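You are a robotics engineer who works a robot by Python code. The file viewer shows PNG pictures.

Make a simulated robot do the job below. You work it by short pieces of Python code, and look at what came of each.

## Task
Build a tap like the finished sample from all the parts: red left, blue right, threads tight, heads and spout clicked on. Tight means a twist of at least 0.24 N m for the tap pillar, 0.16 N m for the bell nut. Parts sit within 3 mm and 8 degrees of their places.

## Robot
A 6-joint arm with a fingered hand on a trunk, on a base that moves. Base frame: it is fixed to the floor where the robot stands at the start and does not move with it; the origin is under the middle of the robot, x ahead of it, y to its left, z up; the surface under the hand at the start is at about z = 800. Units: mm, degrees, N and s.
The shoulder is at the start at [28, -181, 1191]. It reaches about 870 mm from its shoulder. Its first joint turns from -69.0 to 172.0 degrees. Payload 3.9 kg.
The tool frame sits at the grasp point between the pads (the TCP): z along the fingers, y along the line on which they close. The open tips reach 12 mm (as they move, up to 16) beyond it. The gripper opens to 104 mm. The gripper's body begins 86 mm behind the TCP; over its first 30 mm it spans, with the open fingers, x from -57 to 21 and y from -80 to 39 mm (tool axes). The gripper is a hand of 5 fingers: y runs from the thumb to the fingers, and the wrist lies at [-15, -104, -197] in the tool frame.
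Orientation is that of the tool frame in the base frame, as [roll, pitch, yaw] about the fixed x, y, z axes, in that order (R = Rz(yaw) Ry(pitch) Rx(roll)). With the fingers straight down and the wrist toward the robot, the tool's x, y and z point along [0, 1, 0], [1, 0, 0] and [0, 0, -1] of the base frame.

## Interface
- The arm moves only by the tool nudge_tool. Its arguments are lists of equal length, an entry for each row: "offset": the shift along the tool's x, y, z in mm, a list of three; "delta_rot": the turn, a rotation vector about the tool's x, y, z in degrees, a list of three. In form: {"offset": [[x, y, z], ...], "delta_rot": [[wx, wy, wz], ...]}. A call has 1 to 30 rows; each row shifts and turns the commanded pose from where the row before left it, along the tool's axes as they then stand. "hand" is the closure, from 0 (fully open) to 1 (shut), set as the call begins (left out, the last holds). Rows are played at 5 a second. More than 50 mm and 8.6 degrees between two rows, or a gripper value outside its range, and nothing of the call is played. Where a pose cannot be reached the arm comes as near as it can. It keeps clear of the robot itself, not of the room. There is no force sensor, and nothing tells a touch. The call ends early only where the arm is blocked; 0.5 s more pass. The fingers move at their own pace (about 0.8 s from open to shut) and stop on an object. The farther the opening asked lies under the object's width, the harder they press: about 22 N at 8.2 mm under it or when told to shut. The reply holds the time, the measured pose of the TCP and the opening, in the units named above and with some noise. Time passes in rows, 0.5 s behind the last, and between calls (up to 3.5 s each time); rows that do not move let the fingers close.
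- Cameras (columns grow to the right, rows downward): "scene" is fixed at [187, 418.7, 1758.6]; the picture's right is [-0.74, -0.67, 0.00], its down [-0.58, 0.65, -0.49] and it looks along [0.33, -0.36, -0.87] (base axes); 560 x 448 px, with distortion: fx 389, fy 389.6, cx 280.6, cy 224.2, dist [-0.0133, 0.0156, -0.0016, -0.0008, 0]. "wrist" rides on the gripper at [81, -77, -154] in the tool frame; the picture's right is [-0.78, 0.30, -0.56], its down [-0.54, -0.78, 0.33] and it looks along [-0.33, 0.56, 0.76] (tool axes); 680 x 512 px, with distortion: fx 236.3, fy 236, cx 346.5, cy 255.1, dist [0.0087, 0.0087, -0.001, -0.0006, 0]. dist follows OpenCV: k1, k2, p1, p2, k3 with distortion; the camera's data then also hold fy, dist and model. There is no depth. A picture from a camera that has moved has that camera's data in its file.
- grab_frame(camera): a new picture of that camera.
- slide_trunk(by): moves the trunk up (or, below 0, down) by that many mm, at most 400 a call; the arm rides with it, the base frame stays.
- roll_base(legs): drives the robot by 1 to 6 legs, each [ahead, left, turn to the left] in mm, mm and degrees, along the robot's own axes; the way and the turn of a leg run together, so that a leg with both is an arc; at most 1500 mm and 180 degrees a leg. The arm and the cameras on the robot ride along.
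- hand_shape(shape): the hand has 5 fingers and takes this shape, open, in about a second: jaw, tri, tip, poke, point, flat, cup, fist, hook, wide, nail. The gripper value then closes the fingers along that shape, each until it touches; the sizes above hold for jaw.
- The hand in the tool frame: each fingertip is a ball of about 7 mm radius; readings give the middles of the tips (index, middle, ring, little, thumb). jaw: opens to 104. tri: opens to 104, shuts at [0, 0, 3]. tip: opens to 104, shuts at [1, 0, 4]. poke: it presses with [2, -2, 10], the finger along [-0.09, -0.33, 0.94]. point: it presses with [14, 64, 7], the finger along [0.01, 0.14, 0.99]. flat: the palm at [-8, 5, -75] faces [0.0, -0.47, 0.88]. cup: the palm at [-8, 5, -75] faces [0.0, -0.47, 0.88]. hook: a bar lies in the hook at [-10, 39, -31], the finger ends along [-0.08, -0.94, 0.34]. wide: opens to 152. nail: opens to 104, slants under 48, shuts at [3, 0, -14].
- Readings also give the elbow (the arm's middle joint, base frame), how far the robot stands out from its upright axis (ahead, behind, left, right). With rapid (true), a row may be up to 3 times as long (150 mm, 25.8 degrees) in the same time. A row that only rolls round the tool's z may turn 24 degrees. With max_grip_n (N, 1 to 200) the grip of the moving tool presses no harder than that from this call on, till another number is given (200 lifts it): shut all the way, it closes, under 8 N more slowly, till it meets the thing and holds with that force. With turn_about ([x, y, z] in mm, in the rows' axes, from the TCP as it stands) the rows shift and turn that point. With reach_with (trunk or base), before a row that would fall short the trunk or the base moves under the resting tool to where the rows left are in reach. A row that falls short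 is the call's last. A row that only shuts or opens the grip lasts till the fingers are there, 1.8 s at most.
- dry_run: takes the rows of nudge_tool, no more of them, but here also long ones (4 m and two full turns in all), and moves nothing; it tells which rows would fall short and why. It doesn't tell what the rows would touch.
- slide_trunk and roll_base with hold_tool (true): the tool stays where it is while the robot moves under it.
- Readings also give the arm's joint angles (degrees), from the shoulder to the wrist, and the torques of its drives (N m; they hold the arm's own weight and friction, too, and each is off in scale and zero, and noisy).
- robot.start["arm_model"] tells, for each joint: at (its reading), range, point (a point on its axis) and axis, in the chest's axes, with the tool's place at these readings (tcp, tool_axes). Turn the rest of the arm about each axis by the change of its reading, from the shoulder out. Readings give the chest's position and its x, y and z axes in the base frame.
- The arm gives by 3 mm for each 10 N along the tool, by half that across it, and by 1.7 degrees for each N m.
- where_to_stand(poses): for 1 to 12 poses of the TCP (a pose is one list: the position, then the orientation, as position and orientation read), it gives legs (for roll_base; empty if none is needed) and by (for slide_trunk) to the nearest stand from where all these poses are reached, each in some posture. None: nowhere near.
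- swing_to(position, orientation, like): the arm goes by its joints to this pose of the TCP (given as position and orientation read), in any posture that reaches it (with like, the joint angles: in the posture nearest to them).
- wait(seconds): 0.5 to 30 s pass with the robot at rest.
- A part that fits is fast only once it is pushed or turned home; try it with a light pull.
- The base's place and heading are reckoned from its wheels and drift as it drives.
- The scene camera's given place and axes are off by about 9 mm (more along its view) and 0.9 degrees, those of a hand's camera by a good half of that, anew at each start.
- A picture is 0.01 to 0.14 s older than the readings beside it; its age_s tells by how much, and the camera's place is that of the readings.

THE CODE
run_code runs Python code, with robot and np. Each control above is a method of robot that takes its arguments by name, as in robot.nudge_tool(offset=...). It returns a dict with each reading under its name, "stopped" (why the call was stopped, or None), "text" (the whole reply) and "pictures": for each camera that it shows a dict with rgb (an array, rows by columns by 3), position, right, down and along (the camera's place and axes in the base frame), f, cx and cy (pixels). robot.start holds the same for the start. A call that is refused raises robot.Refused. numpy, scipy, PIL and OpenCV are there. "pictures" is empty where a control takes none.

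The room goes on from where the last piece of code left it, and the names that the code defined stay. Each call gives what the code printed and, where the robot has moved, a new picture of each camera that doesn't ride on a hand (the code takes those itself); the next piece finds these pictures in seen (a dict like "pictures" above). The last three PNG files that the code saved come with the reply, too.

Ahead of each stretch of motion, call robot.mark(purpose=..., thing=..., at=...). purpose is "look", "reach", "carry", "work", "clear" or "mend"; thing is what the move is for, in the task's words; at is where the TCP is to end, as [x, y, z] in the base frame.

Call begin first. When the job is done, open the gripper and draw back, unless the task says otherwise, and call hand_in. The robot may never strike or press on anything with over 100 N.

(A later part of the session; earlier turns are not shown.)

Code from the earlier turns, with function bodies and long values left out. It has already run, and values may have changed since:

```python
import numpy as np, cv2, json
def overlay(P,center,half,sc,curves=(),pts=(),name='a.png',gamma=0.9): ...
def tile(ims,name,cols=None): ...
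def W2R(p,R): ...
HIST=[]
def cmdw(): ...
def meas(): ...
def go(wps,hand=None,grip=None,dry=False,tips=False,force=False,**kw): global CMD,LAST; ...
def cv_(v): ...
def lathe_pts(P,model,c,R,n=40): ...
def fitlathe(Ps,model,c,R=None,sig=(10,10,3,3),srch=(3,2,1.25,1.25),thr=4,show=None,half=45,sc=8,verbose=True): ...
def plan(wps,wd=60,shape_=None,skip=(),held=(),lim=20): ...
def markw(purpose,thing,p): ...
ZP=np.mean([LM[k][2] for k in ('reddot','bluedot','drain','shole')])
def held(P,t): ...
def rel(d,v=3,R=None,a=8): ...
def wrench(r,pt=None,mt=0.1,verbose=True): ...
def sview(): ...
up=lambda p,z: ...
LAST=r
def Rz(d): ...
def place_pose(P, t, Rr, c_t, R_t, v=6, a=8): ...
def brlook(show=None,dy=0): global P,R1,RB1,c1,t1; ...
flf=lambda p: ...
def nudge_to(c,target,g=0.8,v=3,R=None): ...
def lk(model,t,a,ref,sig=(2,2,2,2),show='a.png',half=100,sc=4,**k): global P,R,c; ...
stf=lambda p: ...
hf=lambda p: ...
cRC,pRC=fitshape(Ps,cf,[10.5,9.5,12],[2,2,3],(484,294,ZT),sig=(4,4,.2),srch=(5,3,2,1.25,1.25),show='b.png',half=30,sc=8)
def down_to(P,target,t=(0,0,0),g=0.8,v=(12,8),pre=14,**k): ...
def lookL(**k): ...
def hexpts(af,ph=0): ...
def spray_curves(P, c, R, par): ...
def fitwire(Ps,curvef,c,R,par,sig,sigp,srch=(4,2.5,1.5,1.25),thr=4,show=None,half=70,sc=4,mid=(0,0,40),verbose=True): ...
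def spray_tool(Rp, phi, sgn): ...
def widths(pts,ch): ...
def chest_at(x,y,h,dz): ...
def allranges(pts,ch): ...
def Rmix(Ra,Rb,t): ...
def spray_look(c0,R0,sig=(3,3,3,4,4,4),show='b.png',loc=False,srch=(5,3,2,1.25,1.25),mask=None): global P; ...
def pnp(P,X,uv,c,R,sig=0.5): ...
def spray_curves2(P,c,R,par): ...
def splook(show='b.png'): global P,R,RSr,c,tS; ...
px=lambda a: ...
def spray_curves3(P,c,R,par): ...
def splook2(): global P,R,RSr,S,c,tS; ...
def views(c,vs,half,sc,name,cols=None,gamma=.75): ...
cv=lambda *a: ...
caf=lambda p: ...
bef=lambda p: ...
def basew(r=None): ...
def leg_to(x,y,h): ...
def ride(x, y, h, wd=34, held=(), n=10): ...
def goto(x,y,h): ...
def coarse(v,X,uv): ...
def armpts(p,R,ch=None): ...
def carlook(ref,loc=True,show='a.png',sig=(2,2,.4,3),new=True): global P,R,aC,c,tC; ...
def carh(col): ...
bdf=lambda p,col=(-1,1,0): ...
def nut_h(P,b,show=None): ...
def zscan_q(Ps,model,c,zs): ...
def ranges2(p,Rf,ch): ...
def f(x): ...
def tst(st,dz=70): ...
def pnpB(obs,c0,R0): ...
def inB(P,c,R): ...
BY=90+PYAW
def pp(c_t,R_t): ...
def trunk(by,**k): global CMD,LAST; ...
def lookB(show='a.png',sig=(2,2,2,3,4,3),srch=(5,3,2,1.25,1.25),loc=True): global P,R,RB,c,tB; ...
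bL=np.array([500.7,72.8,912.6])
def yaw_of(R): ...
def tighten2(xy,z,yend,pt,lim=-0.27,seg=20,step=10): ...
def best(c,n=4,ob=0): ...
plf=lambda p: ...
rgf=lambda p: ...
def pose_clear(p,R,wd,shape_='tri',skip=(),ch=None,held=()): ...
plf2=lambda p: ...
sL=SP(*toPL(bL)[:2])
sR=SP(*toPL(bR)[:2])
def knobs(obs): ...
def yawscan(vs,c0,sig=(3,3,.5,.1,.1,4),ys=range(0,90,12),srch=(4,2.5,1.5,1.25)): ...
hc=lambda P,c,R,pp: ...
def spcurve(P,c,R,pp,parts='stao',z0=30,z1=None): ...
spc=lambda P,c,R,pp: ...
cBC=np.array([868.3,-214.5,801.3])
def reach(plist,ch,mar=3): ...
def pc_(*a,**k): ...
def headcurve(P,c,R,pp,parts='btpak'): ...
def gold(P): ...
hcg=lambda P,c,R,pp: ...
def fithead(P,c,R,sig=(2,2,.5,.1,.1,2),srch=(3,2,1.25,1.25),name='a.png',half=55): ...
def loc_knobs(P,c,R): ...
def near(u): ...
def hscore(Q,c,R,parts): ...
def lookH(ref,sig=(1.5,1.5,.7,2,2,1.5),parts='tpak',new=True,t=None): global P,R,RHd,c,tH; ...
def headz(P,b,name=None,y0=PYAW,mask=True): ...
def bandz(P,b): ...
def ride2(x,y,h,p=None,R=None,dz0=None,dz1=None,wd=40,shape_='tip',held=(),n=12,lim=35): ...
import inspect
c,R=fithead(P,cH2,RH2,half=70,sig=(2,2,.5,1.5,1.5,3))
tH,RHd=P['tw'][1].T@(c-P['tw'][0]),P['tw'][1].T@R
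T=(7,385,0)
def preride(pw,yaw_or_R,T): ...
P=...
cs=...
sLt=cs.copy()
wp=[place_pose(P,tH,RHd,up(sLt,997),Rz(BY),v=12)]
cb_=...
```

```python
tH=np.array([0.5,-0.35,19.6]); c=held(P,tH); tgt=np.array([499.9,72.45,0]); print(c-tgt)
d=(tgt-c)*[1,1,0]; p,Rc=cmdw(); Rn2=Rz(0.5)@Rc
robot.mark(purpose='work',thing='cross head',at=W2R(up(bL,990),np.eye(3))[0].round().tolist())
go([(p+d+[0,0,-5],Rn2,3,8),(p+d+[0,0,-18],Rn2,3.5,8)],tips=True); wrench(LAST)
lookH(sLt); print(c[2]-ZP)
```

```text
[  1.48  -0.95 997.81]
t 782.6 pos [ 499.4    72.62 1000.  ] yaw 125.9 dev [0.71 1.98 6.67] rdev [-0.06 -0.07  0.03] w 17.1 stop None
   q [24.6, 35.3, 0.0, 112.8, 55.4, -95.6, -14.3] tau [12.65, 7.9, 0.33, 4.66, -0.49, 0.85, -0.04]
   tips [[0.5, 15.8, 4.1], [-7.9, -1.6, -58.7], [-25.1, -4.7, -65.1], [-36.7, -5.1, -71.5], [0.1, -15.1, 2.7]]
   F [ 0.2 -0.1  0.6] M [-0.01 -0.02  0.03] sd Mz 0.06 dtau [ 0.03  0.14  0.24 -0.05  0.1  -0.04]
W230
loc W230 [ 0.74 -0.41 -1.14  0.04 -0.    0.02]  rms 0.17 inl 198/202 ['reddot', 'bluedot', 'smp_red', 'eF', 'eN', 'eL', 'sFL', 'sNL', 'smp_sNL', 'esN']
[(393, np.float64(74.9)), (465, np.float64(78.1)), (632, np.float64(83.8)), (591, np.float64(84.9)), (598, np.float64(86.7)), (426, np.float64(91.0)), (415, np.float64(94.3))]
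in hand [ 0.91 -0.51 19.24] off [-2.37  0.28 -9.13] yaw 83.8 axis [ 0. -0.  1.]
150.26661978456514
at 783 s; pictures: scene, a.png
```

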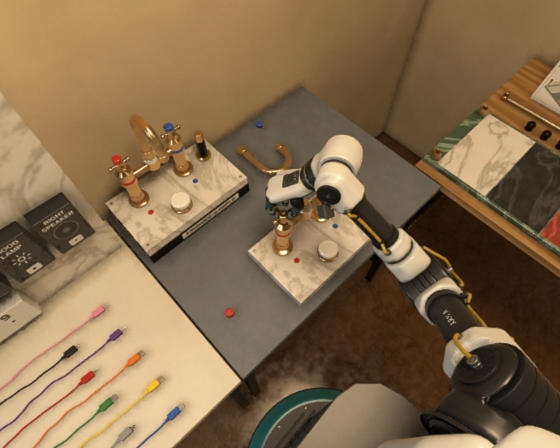

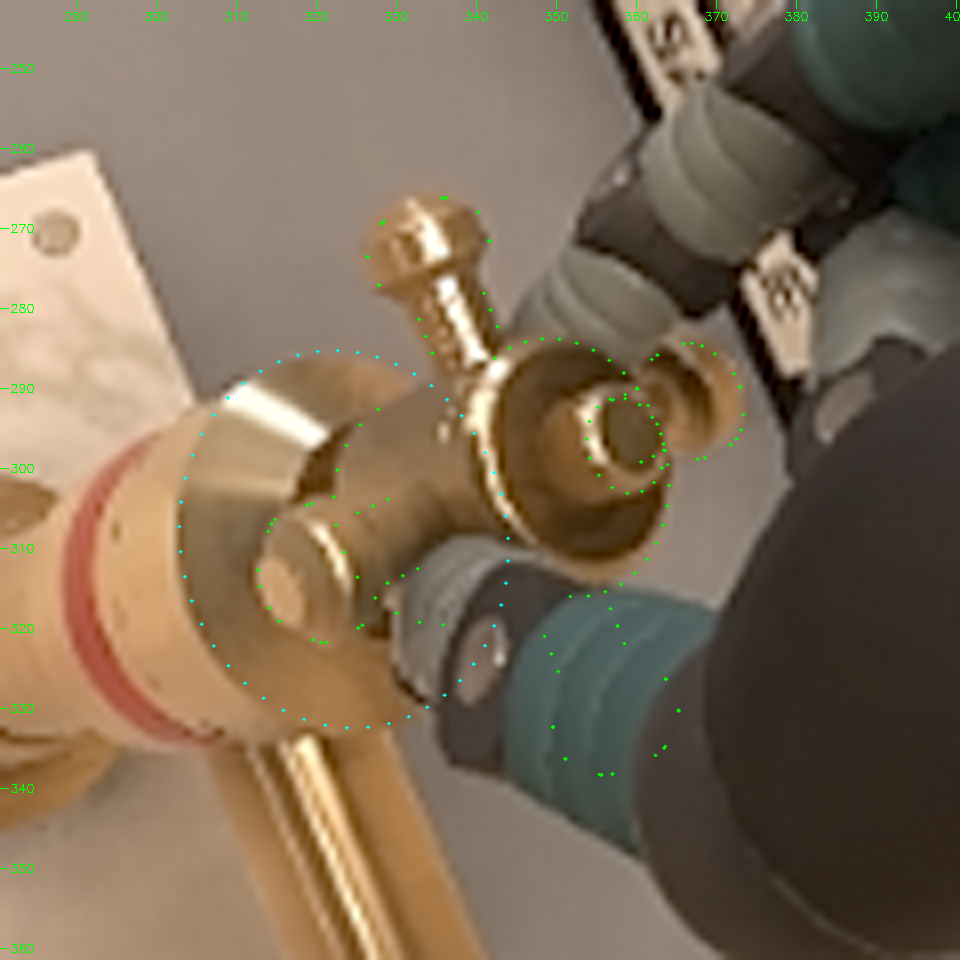

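```python
go([rel([1.3,-0.2,-4],3),rel([1.3,-0.2,-12],3)],tips=True); F=wrench(LAST)
lookH(sLt); print(c[2]-ZP)
```

```text
t 784.0 pos [499.87  71.41 989.5 ] yaw 125.9 dev [-0.12  0.97  8.17] rdev [-0.22 -0.18  0.03] w 17.5 stop None
   q [23.7, 34.5, 0.0, 111.8, 54.3, -94.3, -15.6] tau [10.75, 7.72, 0.32, 3.69, -0.19, 0.78, -0.09]
   tips [[0.4, 14.8, 3.7], [-7.9, -1.6, -58.7], [-25.1, -4.7, -65.1], [-36.7, -5.1, -71.5], [0.2, -15.5, 2.1]]
   F [ 1.6  0.8 -3.9] M [ 0.04 -0.01  0.1 ] sd Mz 0.06 dtau [-1.87  0.   -0.89  0.24  0.03 -0.09]
W231
loc W231 [-0.29 -0.59  0.04  0.05 -0.12  0.08]  rms 0.21 inl 192/200 ['reddot', 'bluedot', 'smp_red', 'eF', 'eN', 'eL', 'sFL', 'sNL', 'smp_sNL', 'esN']
[(430, np.float64(73.5)), (449, np.float64(77.5)), (569, np.float64(82.8)), (748, np.float64(84.5)), (615, np.float64(85.7)), (489, np.float64(88.8)), (430, np.float64(93.3))]
in hand [ 0.8  -0.33 18.92] off [ -0.94  -0.2  -19.42] yaw 84.5 axis [0. 0. 1.]
139.9777570583866
at 784 s; pictures: scene, a.png
```

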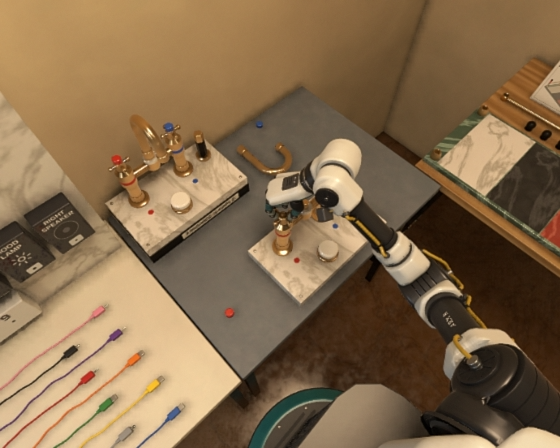

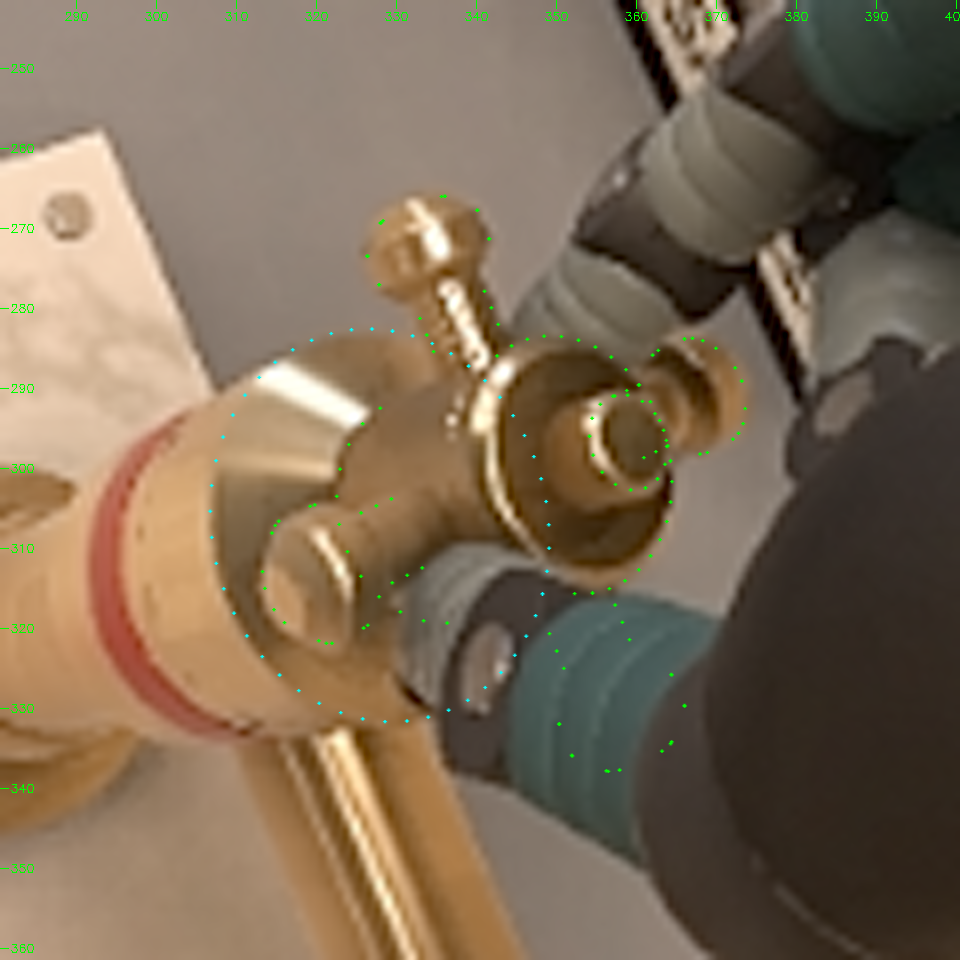

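```python
for h in HIST[-24:]:
    (pc,_),(pm,_),r=h; x=wrench(r,verbose=False); print(r['time_s'],pc.round(1),pm.round(1),'devz %.1f'%(pm-pc)[2],x[:3].round(1),r['width'])
```

```text
732.4 [504.9  -4.2 945.4] [504.9  -0.6 952.8] devz 7.4 [ 2.7 -0.5 -9.3] 23.9
732.9 [504.9  -4.2 949.4] [504.2  -1.6 954.1] devz 4.7 [ 1.1 -1.8 -2.4] 23.9
737.9 [ 560.  -25. 1003.] [ 563.   -21.1 1007. ] devz 4.0 [-0.3 -0.3  0.3] 97.0
741.8 [ 563.4 -298.1  851.9] [ 563.6 -298.2  856.1] devz 4.2 [-1.4 -0.1  1.6] 37.3
743.0 [ 566.2 -298.2  817.3] [ 569.5 -297.7  821.3] devz 4.0 [-0.5 -0.4  0.9] 37.3
744.3 [ 564.5 -298.5  817.6] [ 566.6 -297.1  820.7] devz 3.1 [-0.5 -0.4  1.1] 19.7
746.4 [ 566.5 -290.5  862.6] [ 568.6 -288.3  866.8] devz 4.2 [-1.3 -0.9  1.7] 17.0
749.8 [ 487.6  -82.3 1014.9] [ 489.8  -78.  1018. ] devz 3.1 [-0.1 -0.2  0.2] 15.7
750.6 [ 488.   -84.9 1010. ] [ 490.3  -81.2 1012.5] devz 2.5 [-0.2 -0.4  0.8] 15.5
752.1 [ 489.   -83.3 1000. ] [ 490.5  -79.5 1003.1] devz 3.1 [ 0.3 -1.   0.1] 15.5
753.7 [489.  -83.5 983. ] [490.3 -79.7 989.9] devz 6.9 [-0.5 -1.4 -5.6] 16.0
755.0 [489.  -83.5 971. ] [489.7 -80.7 984.4] devz 13.4 [ -0.   -1.9 -15.7] 16.5
756.4 [489.  -83.5 988.5] [490.5 -80.1 989.1] devz 0.6 [-1.  -1.8  6.8] 16.0
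757.4 [489.  -83.5 976.5] [490.4 -80.9 984.6] devz 8.1 [ 0.1 -0.3 -7.8] 16.1
757.9 [489.  -83.5 982.5] [489.5 -81.  984.9] devz 2.4 [-1.2 -0.3 -0.8] 16.0
760.7 [ 489.   -83.5 1026.5] [ 490.6  -81.  1030.5] devz 4.0 [-1.1  0.   0.7] 45.4
762.8 [ 640. -200. 1020.] [ 641.2 -196.8 1027.5] devz 7.5 [-0.4 -0.1  0.4] 45.2
767.4 [ 808. -314.  945.] [ 809.3 -311.4  953.8] devz 8.8 [-0.8 -0.2  1.1] 36.6
770.4 [ 811.3 -315.2  813.3] [ 811.4 -313.9  821.2] devz 7.9 [ 0.4 -0.7 -0.3] 36.6
773.1 [ 811.3 -315.2  813.3] [ 810.9 -313.9  821.2] devz 7.9 [-1.8 -0.5  2.6] 16.9
776.9 [ 690.3  -23.9 1043. ] [ 690.5  -21.3 1048.4] devz 5.4 [ 0.2 -0.8  1.2] 16.9
781.1 [ 500.2   69.7 1011.3] [ 501.4   69.9 1017.5] devz 6.2 [ 0.3 -0.   0.4] 17.0
782.6 [498.7  70.6 993.3] [ 499.4   72.6 1000. ] devz 6.7 [ 0.2 -0.1  0.6] 17.1
784.0 [500.   70.4 981.3] [499.9  71.4 989.5] devz 8.2 [ 1.6  0.8 -3.9] 17.5
at 784 s; pictures: none, as the robot has not moved
```

```python
go([rel([0,0,-11],3),(None,1)],tips=True); F=wrench(LAST)
lookH(sLt); print(c[2]-ZP); im1=headz(P,bL,y0=BY)
go([rel([0,0,15],4)]); F=wrench(LAST)
P=lookL(); im2=headz(P,bL,y0=BY); bandz(P,bL); tile([im1,im2],'a.png',2)
```

```text
t 785.0 pos [499.5   72.32 986.7 ] yaw 125.8 dev [-0.5   1.88 16.37] rdev [-0.25 -0.82 -0.07] w 18.6 stop None
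   q [23.2, 34.5, 0.0, 111.6, 54.0, -93.3, -16.1] tau [4.67, 5.07, 0.25, 0.24, -0.14, -0.52, -0.21]
   tips [[0.4, 14.5, 3.3], [-7.9, -1.6, -58.7], [-25.1, -4.7, -65.1], [-36.7, -5.1, -71.5], [0.2, -15.5, 2.1]]
   F [  1.8   1.  -17.2] M [-0.02 -0.02  0.07] sd Mz 0.06 dtau [-7.91 -2.69 -4.38  0.3  -1.28 -0.21]
W232
loc W232 [-0.29  0.15 -1.13  0.06 -0.07  0.06]  rms 0.16 inl 206/208 ['reddot', 'bluedot', 'smp_red', 'eF', 'eN', 'eL', 'sFL', 'sNL', 'smp_sNL', 'esN']
[(482, np.float64(76.2)), (480, np.float64(78.9)), (479, np.float64(84.1)), (522, np.float64(85.0)), (506, np.float64(86.5)), (246, np.float64(90.0)), (424, np.float64(93.7))]
in hand [ 0.67 -1.38 19.2 ] off [ -1.32  -0.79 -22.34] yaw 85.0 axis [0.05 0.03 1.  ]
137.06056202055765
head z 139.50 yaw 84.8 [0.03 0.03] [-0.    0.01  1.  ] nut [-0.72 -0.57] [(713, np.float64(139.5)), (627, np.float64(139.7)), (603, np.float64(139.6)), (560, np.float64(140.2))]
t 786.3 pos [500.87  71.18 989.3 ] yaw 126.3 dev [0.87 0.74 3.97] rdev [-0.28 -0.1   0.43] w 18.3 stop None
   q [23.8, 34.8, 0.0, 111.6, 54.7, -94.3, -16.1] tau [14.84, 9.24, 0.37, 5.58, -1.08, 0.87, -0.03]
   F [-1.  -2.7  5.3] M [-0.03 -0.01 -0.04] sd Mz 0.06 dtau [ 2.23  1.46  1.01 -0.65  0.12 -0.03]
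W233
loc W233 [ 0.43  0.98 -0.31 -0.06 -0.   -0.05]  rms 0.23 inl 181/190 ['reddot', 'bluedot', 'smp_red', 'eF', 'eN', 'eL', 'sFL', 'sNL', 'smp_sNL', 'esN']
head z 139.41 yaw 84.3 [0.01 0.04] [-0.01  0.    1.  ] nut [-0.25 -0.42] [(725, np.float64(139.4)), (647, np.float64(139.1)), (626, np.float64(139.1)), (522, np.float64(140.1))]
nut z 110.33 [-0.01 -0.31]
at 786 s; pictures: scene, a.png
```

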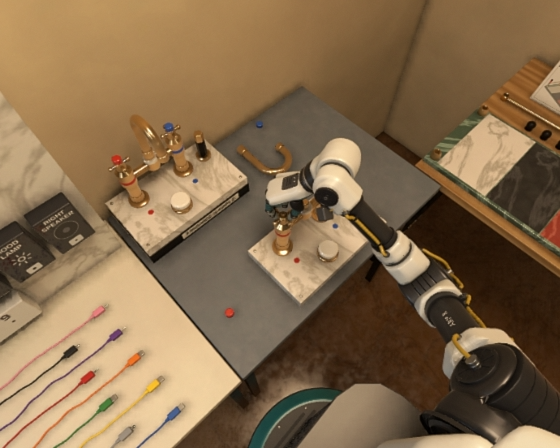

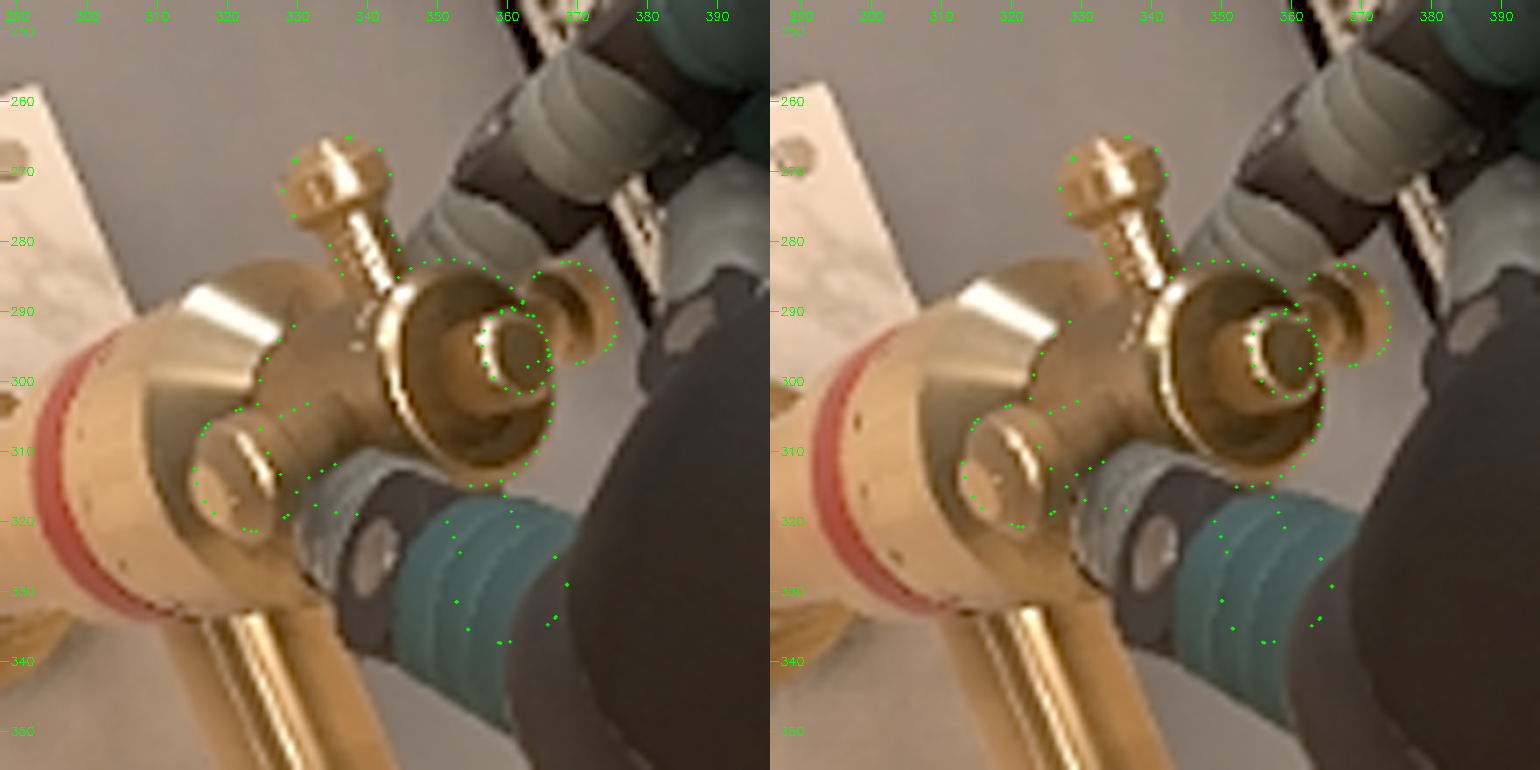

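```python
print(cRC,cBC)
vs=best(np.r_[cRC[:2],807],6); tile([overlay(cv_(v),np.r_[cRC[:2],807],16,15,name=None,gamma=.7) for v in vs],'a.png',3)
vs2=best(np.r_[cBC[:2],807],6); tile([overlay(cv_(v),np.r_[cBC[:2],807],16,15,name=None,gamma=.7) for v in vs2],'b.png',3)
print(sL,sR)
vs3=best(up(sR,869+173),6); tile([overlay(cv_(v),up(sR,869+168),22,11,name=None,gamma=.7) for v in vs3],'c.png',3)
```

```text
[480.63 291.65 800.95] [ 868.3 -214.5  801.3]
[(np.float64(2.4), 'W116', 98), (np.float64(1.66), 'W14', 322), (np.float64(1.26), 'W12', 368), (np.float64(0.94), 'W82', 230), (np.float64(0.84), 'W211', 388), (np.float64(0.71), 'W109', 247)]
[(np.float64(1.39), 'W207', 274), (np.float64(0.91), 'W45', 355), (np.float64(0.86), 'W197', 292), (np.float64(0.81), 'W22', 361), (np.float64(0.79), 'W162', 463), (np.float64(0.79), 'W227', 223)]
[873.13 248.59 871.27] [862.21  98.66 871.27]
[(np.float64(1.59), 'W101', 484), (np.float64(1.42), 'W3', 316), (np.float64(1.4), 'W23', 468), (np.float64(1.31), 'W77', 518), (np.float64(1.26), 'W67', 526), (np.float64(1.2), 'W159', 306)]
at 786 s; pictures: a.png, b.png, c.png
```

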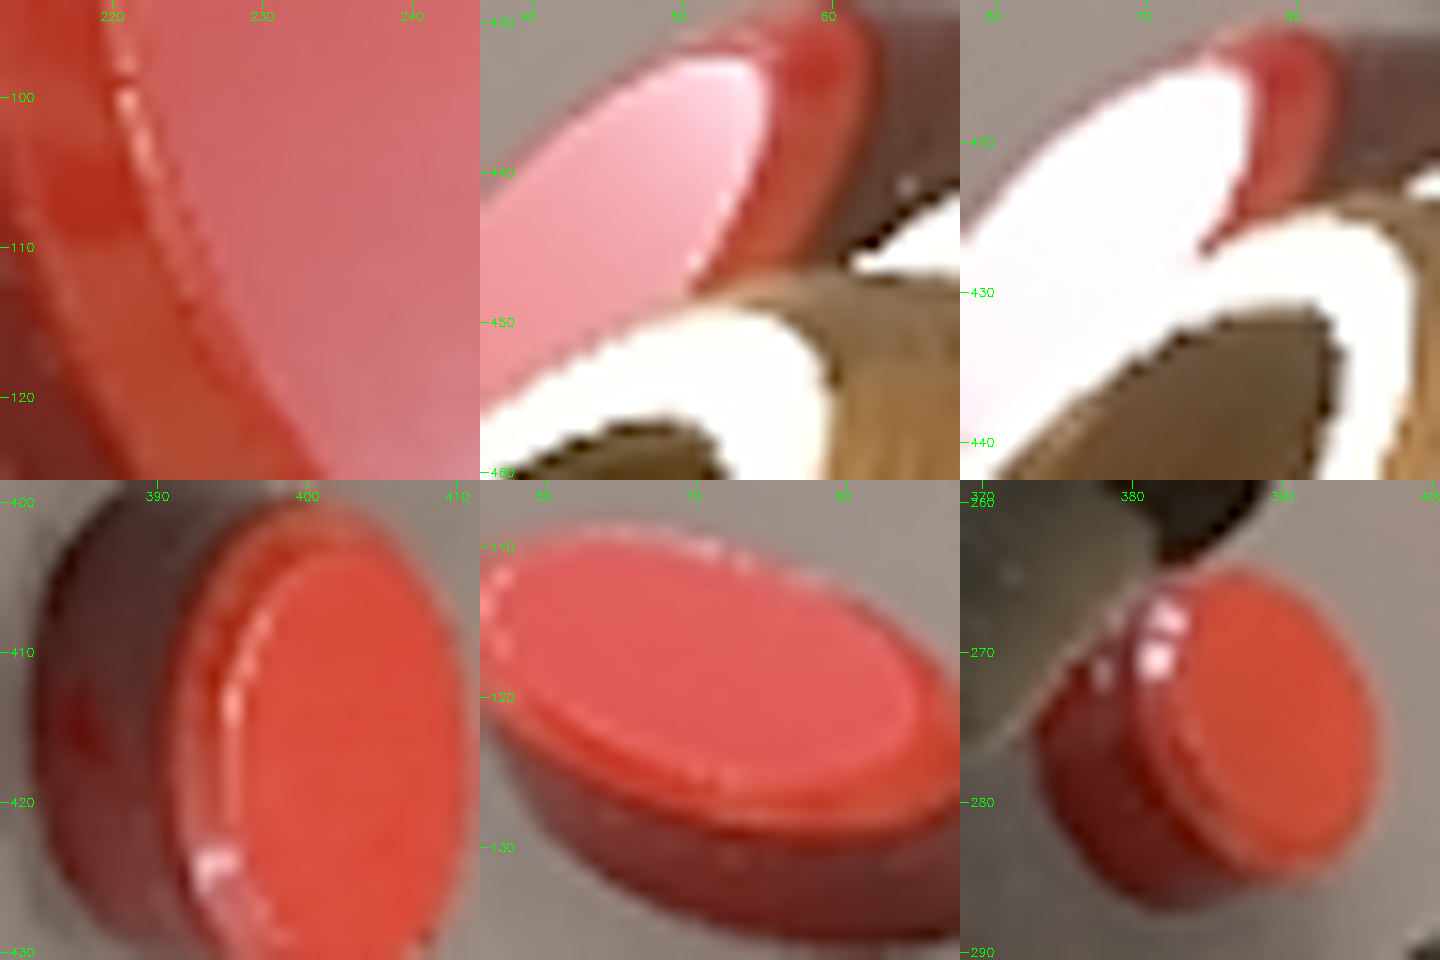

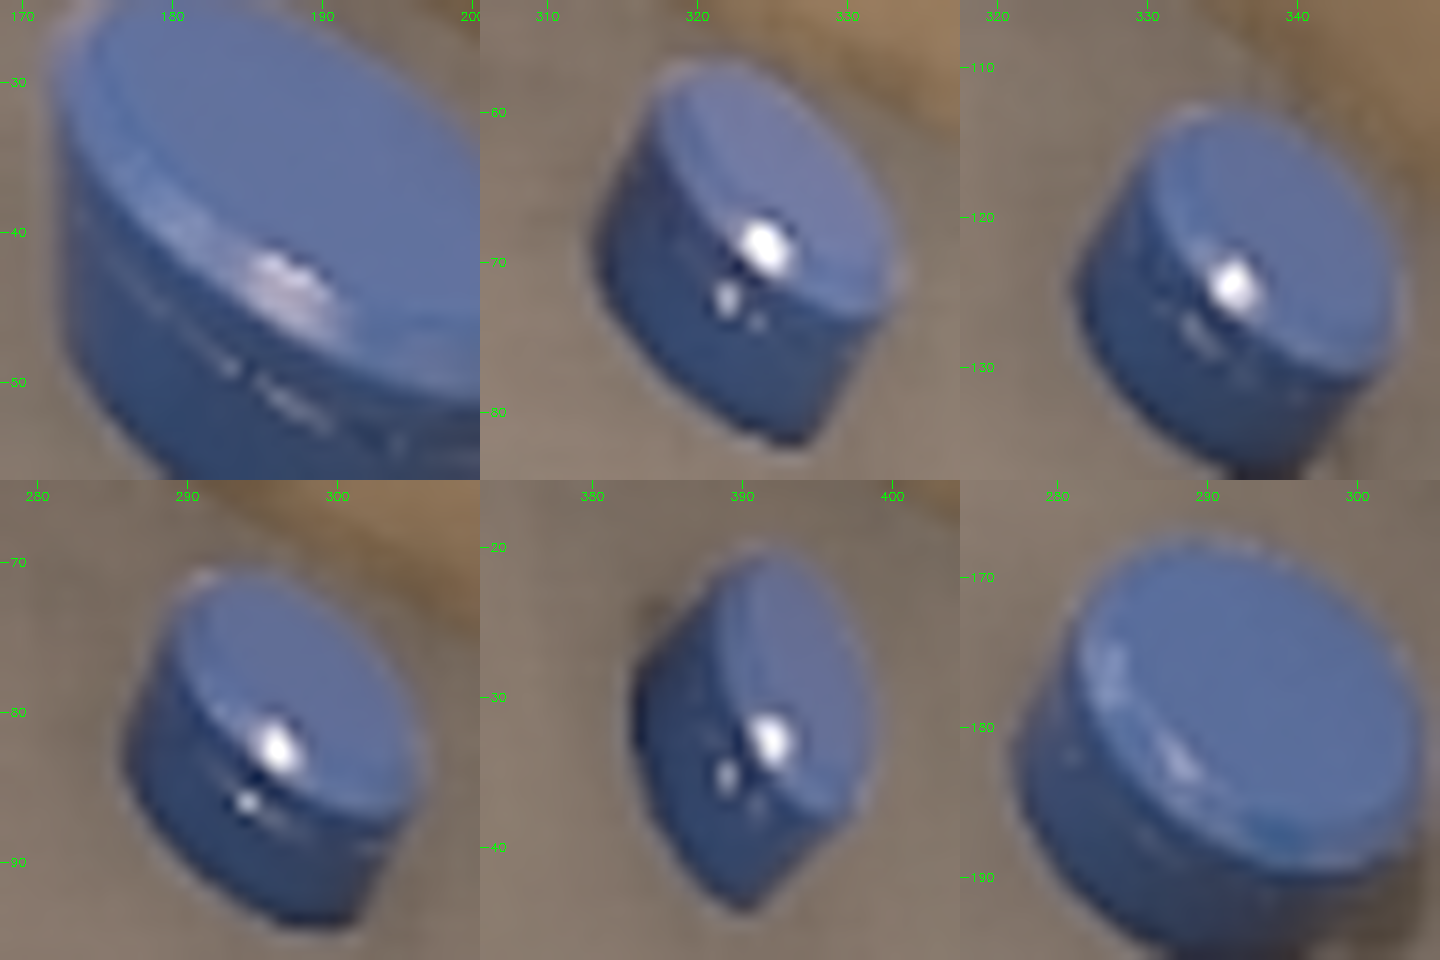

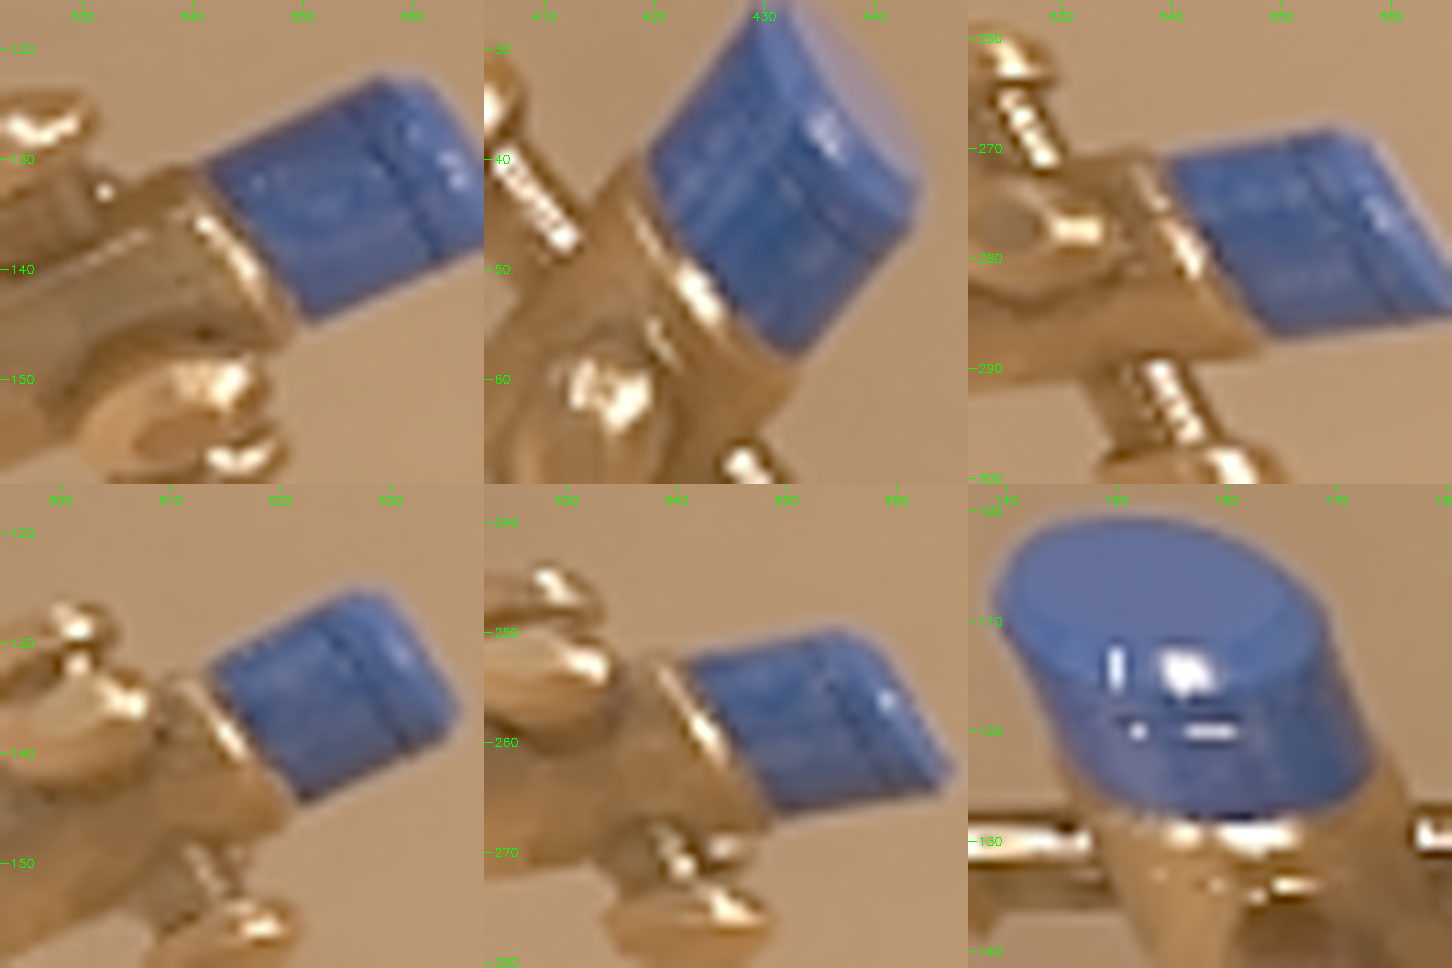

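```python
def capcurve(P,c,R,pp,parts='bsut'):
    r,h1,r2,h2=pp; cam=R.T@(P['position']-c); az=np.arctan2(cam[1],cam[0]); dist=np.hypot(cam[0],cam[1]); X=[];T=[]
    def arc(r,z,a0,a1,n):
        a=az+np.radians(np.linspace(a0,a1,n)); X.append(np.c_[r*np.cos(a),r*np.sin(a),z+0*a]); T.append(np.c_[-np.sin(a),np.cos(a),0*a])
    if 'b' in parts: arc(r,0,-75,75,14)
    if 'u' in parts: arc(r,h1,-80,80,14)
    if 't' in parts: arc(r2,h2,135,225,8)
    if 'T' in parts: arc(r2,h2,-120,120,16)
    if 's' in parts:
        for sg in (1,-1):
            a=az+sg*np.arccos(min(1,10.5/dist)); z=np.linspace(2,h1-2,4); X.append(np.c_[r*np.cos(a)+0*z,r*np.sin(a)+0*z,z]); T.append(np.tile([0,0,1.],(4,1)))
    return np.concatenate(X),np.concatenate(T)
for nm,c0,vv in (('red',cRC,['W116','W82','W211','W109']),('blue',cBC,['W207','W45','W197','W227','W226','W22'])):
    c_,R_,pp=fitwire([cv_(v) for v in vv],capcurve,np.r_[c0[:2],801.2],np.eye(3),[10.7,14,9,15.5],(2,2,.3,.01,.01,.01),(1,3,1,3),srch=(4,3,2,1.5,1.25),show={'red':'a.png','blue':'b.png'}[nm],half=34 if nm=='red' else 22,sc=7 if nm=='red' else 10,mid=(0,0,8))
    if nm=='red': pCap=pp; cRC2=c_
    else: pCapB=pp; cBC2=c_
```

```text
wire c [480.41 291.81 800.9 ] z [0. 0. 1.] x [ 1.  0. -0.] drot [-0.  0.  0.] par [11.02 14.54  9.58 12.05] 
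   sd [0.06 0.08 0.13 0.01 0.01 0.01 0.07 0.15 0.52 0.47] rms 0.22 inl 77/80
wire c [ 868.33 -216.12  801.06] z [-0. -0.  1.] x [ 1. -0.  0.] drot [ 0. -0. -0.] par [10.73 11.06  9.45 12.43] 
   sd [0.16 0.07 0.16 0.01 0.01 0.01 0.09 0.15 0.5  0.43] rms 0.20 inl 116/134
at 786 s; pictures: a.png, b.png
```

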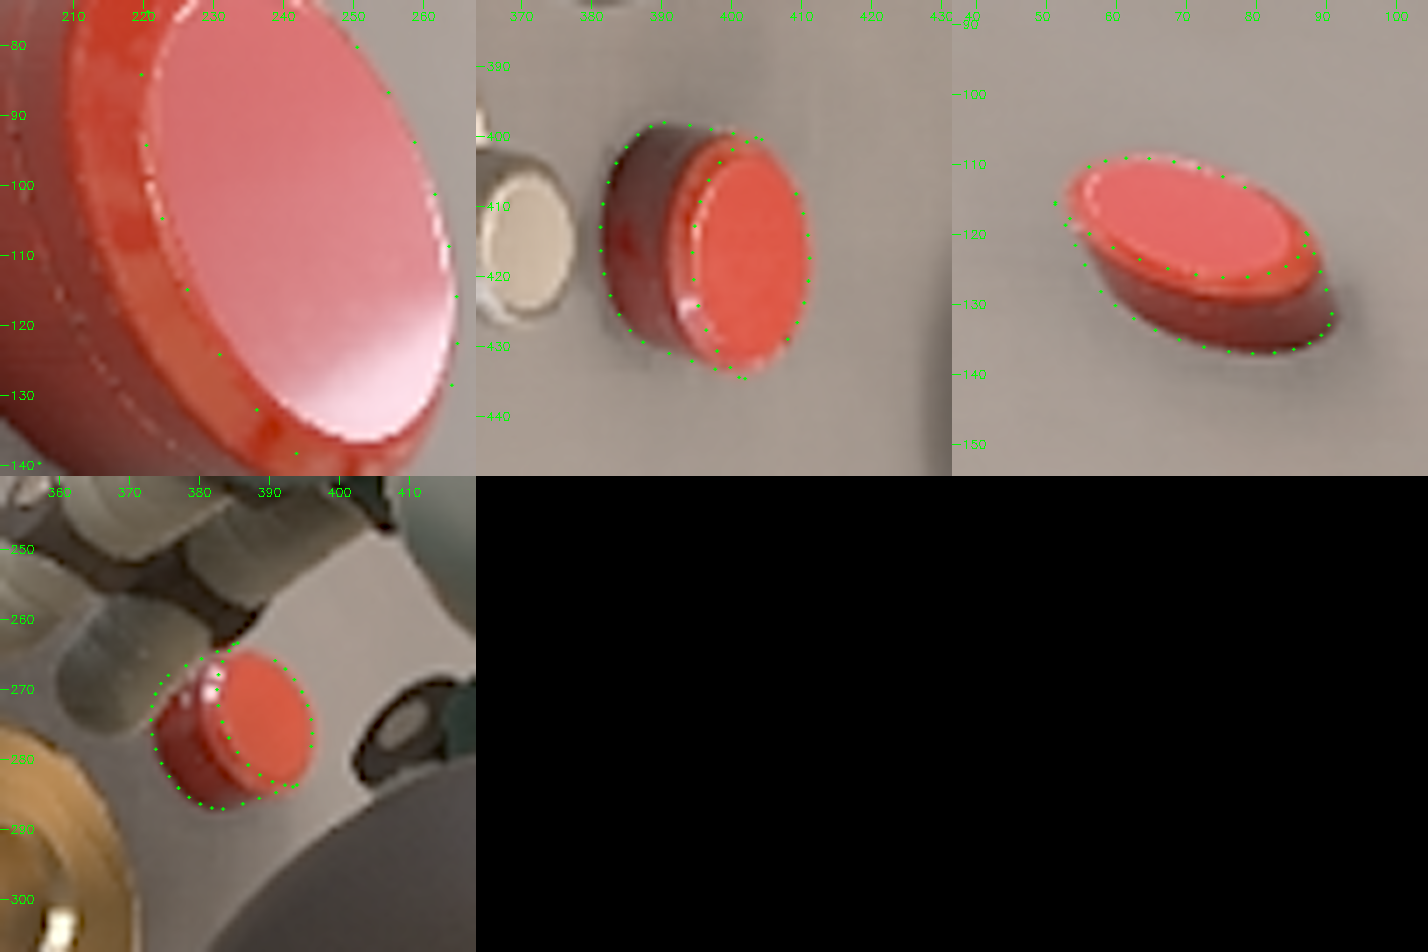

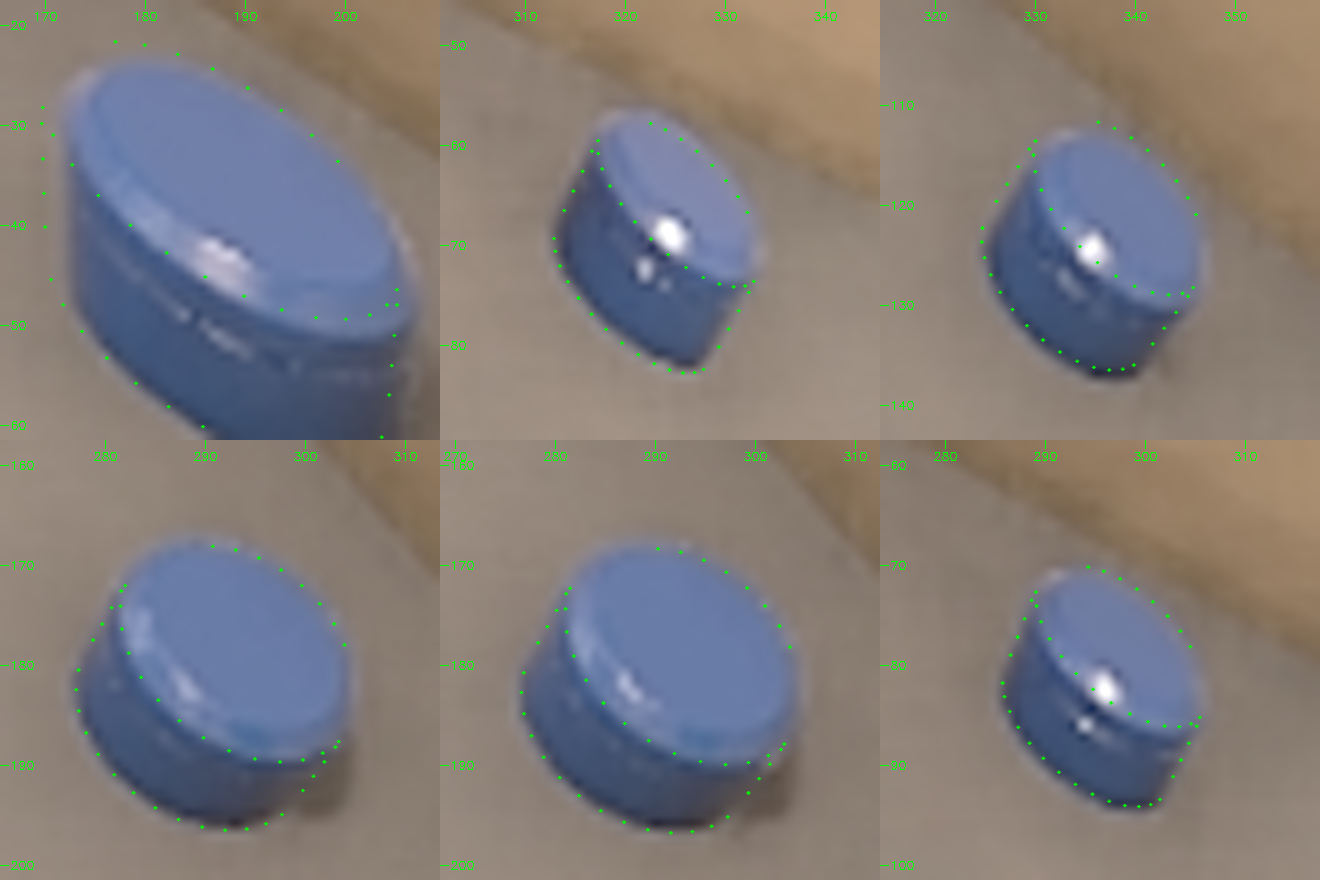

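```python
c_,R_,pCap=fitwire([cv_(v) for v in ['W116','W82','W211','W109']],lambda P,c,R,pp:capcurve(P,c,R,pp,'bsutT'),cRC2,np.eye(3),[10.8,11,8.8,12.9],(2,2,.3,.01,.01,.01),(1,1,1,1),srch=(3,2,1.5,1.25),show='a.png',half=40,sc=6,mid=(0,0,8)); cRC2=c_
for s_ in (sR,sL):
    vv=best(up(s_,1042),7)
    c_,R_,pp=fitwire([cv_(v) for v in vv],lambda P,c,R,pp:capcurve(P,c,R,pp,'bsT'),up(s_,1037),np.eye(3),pCap,(2,2,3,.01,.01,.01),(.1,.1,.1,.1),srch=(4,3,2,1.5,1.25),show='b.png' if s_ is sR else 'c.png',half=22,sc=10,mid=(0,0,4)); print(c_-s_)
```

```text
wire c [480.45 291.87 800.79] z [0. 0. 1.] x [ 1. -0. -0.] drot [-0.  0. -0.] par [11.02 11.19  8.98 12.63] 
   sd [0.04 0.07 0.12 0.01 0.01 0.01 0.06 0.15 0.05 0.13] rms 0.22 inl 102/111
[(np.float64(1.59), 'W101', 484), (np.float64(1.42), 'W3', 316), (np.float64(1.4), 'W23', 468), (np.float64(1.31), 'W77', 518), (np.float64(1.26), 'W67', 526), (np.float64(1.2), 'W159', 306), (np.float64(1.19), 'W133', 452)]
wire c [ 862.34   99.08 1037.09] z [-0.  0.  1.] x [1. 0. 0.] drot [-0. -0.  0.] par [10.95 11.19  8.93 12.74] 
   sd [0.22 0.08 0.09 0.01 0.01 0.01 0.07 0.1  0.08 0.08] rms 0.35 inl 102/119
[  0.13   0.42 165.83]
[(np.float64(1.6), 'W103', 437), (np.float64(1.27), 'W26', 519), (np.float64(1.26), 'W110', 563), (np.float64(1.15), 'W134', 481), (np.float64(1.13), 'W76', 609), (np.float64(1.09), 'W64', 583), (np.float64(0.97), 'W120', 415)]
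wire c [ 872.45  248.72 1036.57] z [-0.  0.  1.] x [1. 0. 0.] drot [-0. -0.  0.] par [10.94 11.19  8.99 12.63] 
   sd [0.4  0.17 0.08 0.01 0.01 0.01 0.08 0.1  0.1  0.08] rms 0.33 inl 71/85
[ -0.68   0.13 165.3 ]
at 786 s; pictures: a.png, b.png, c.png
```

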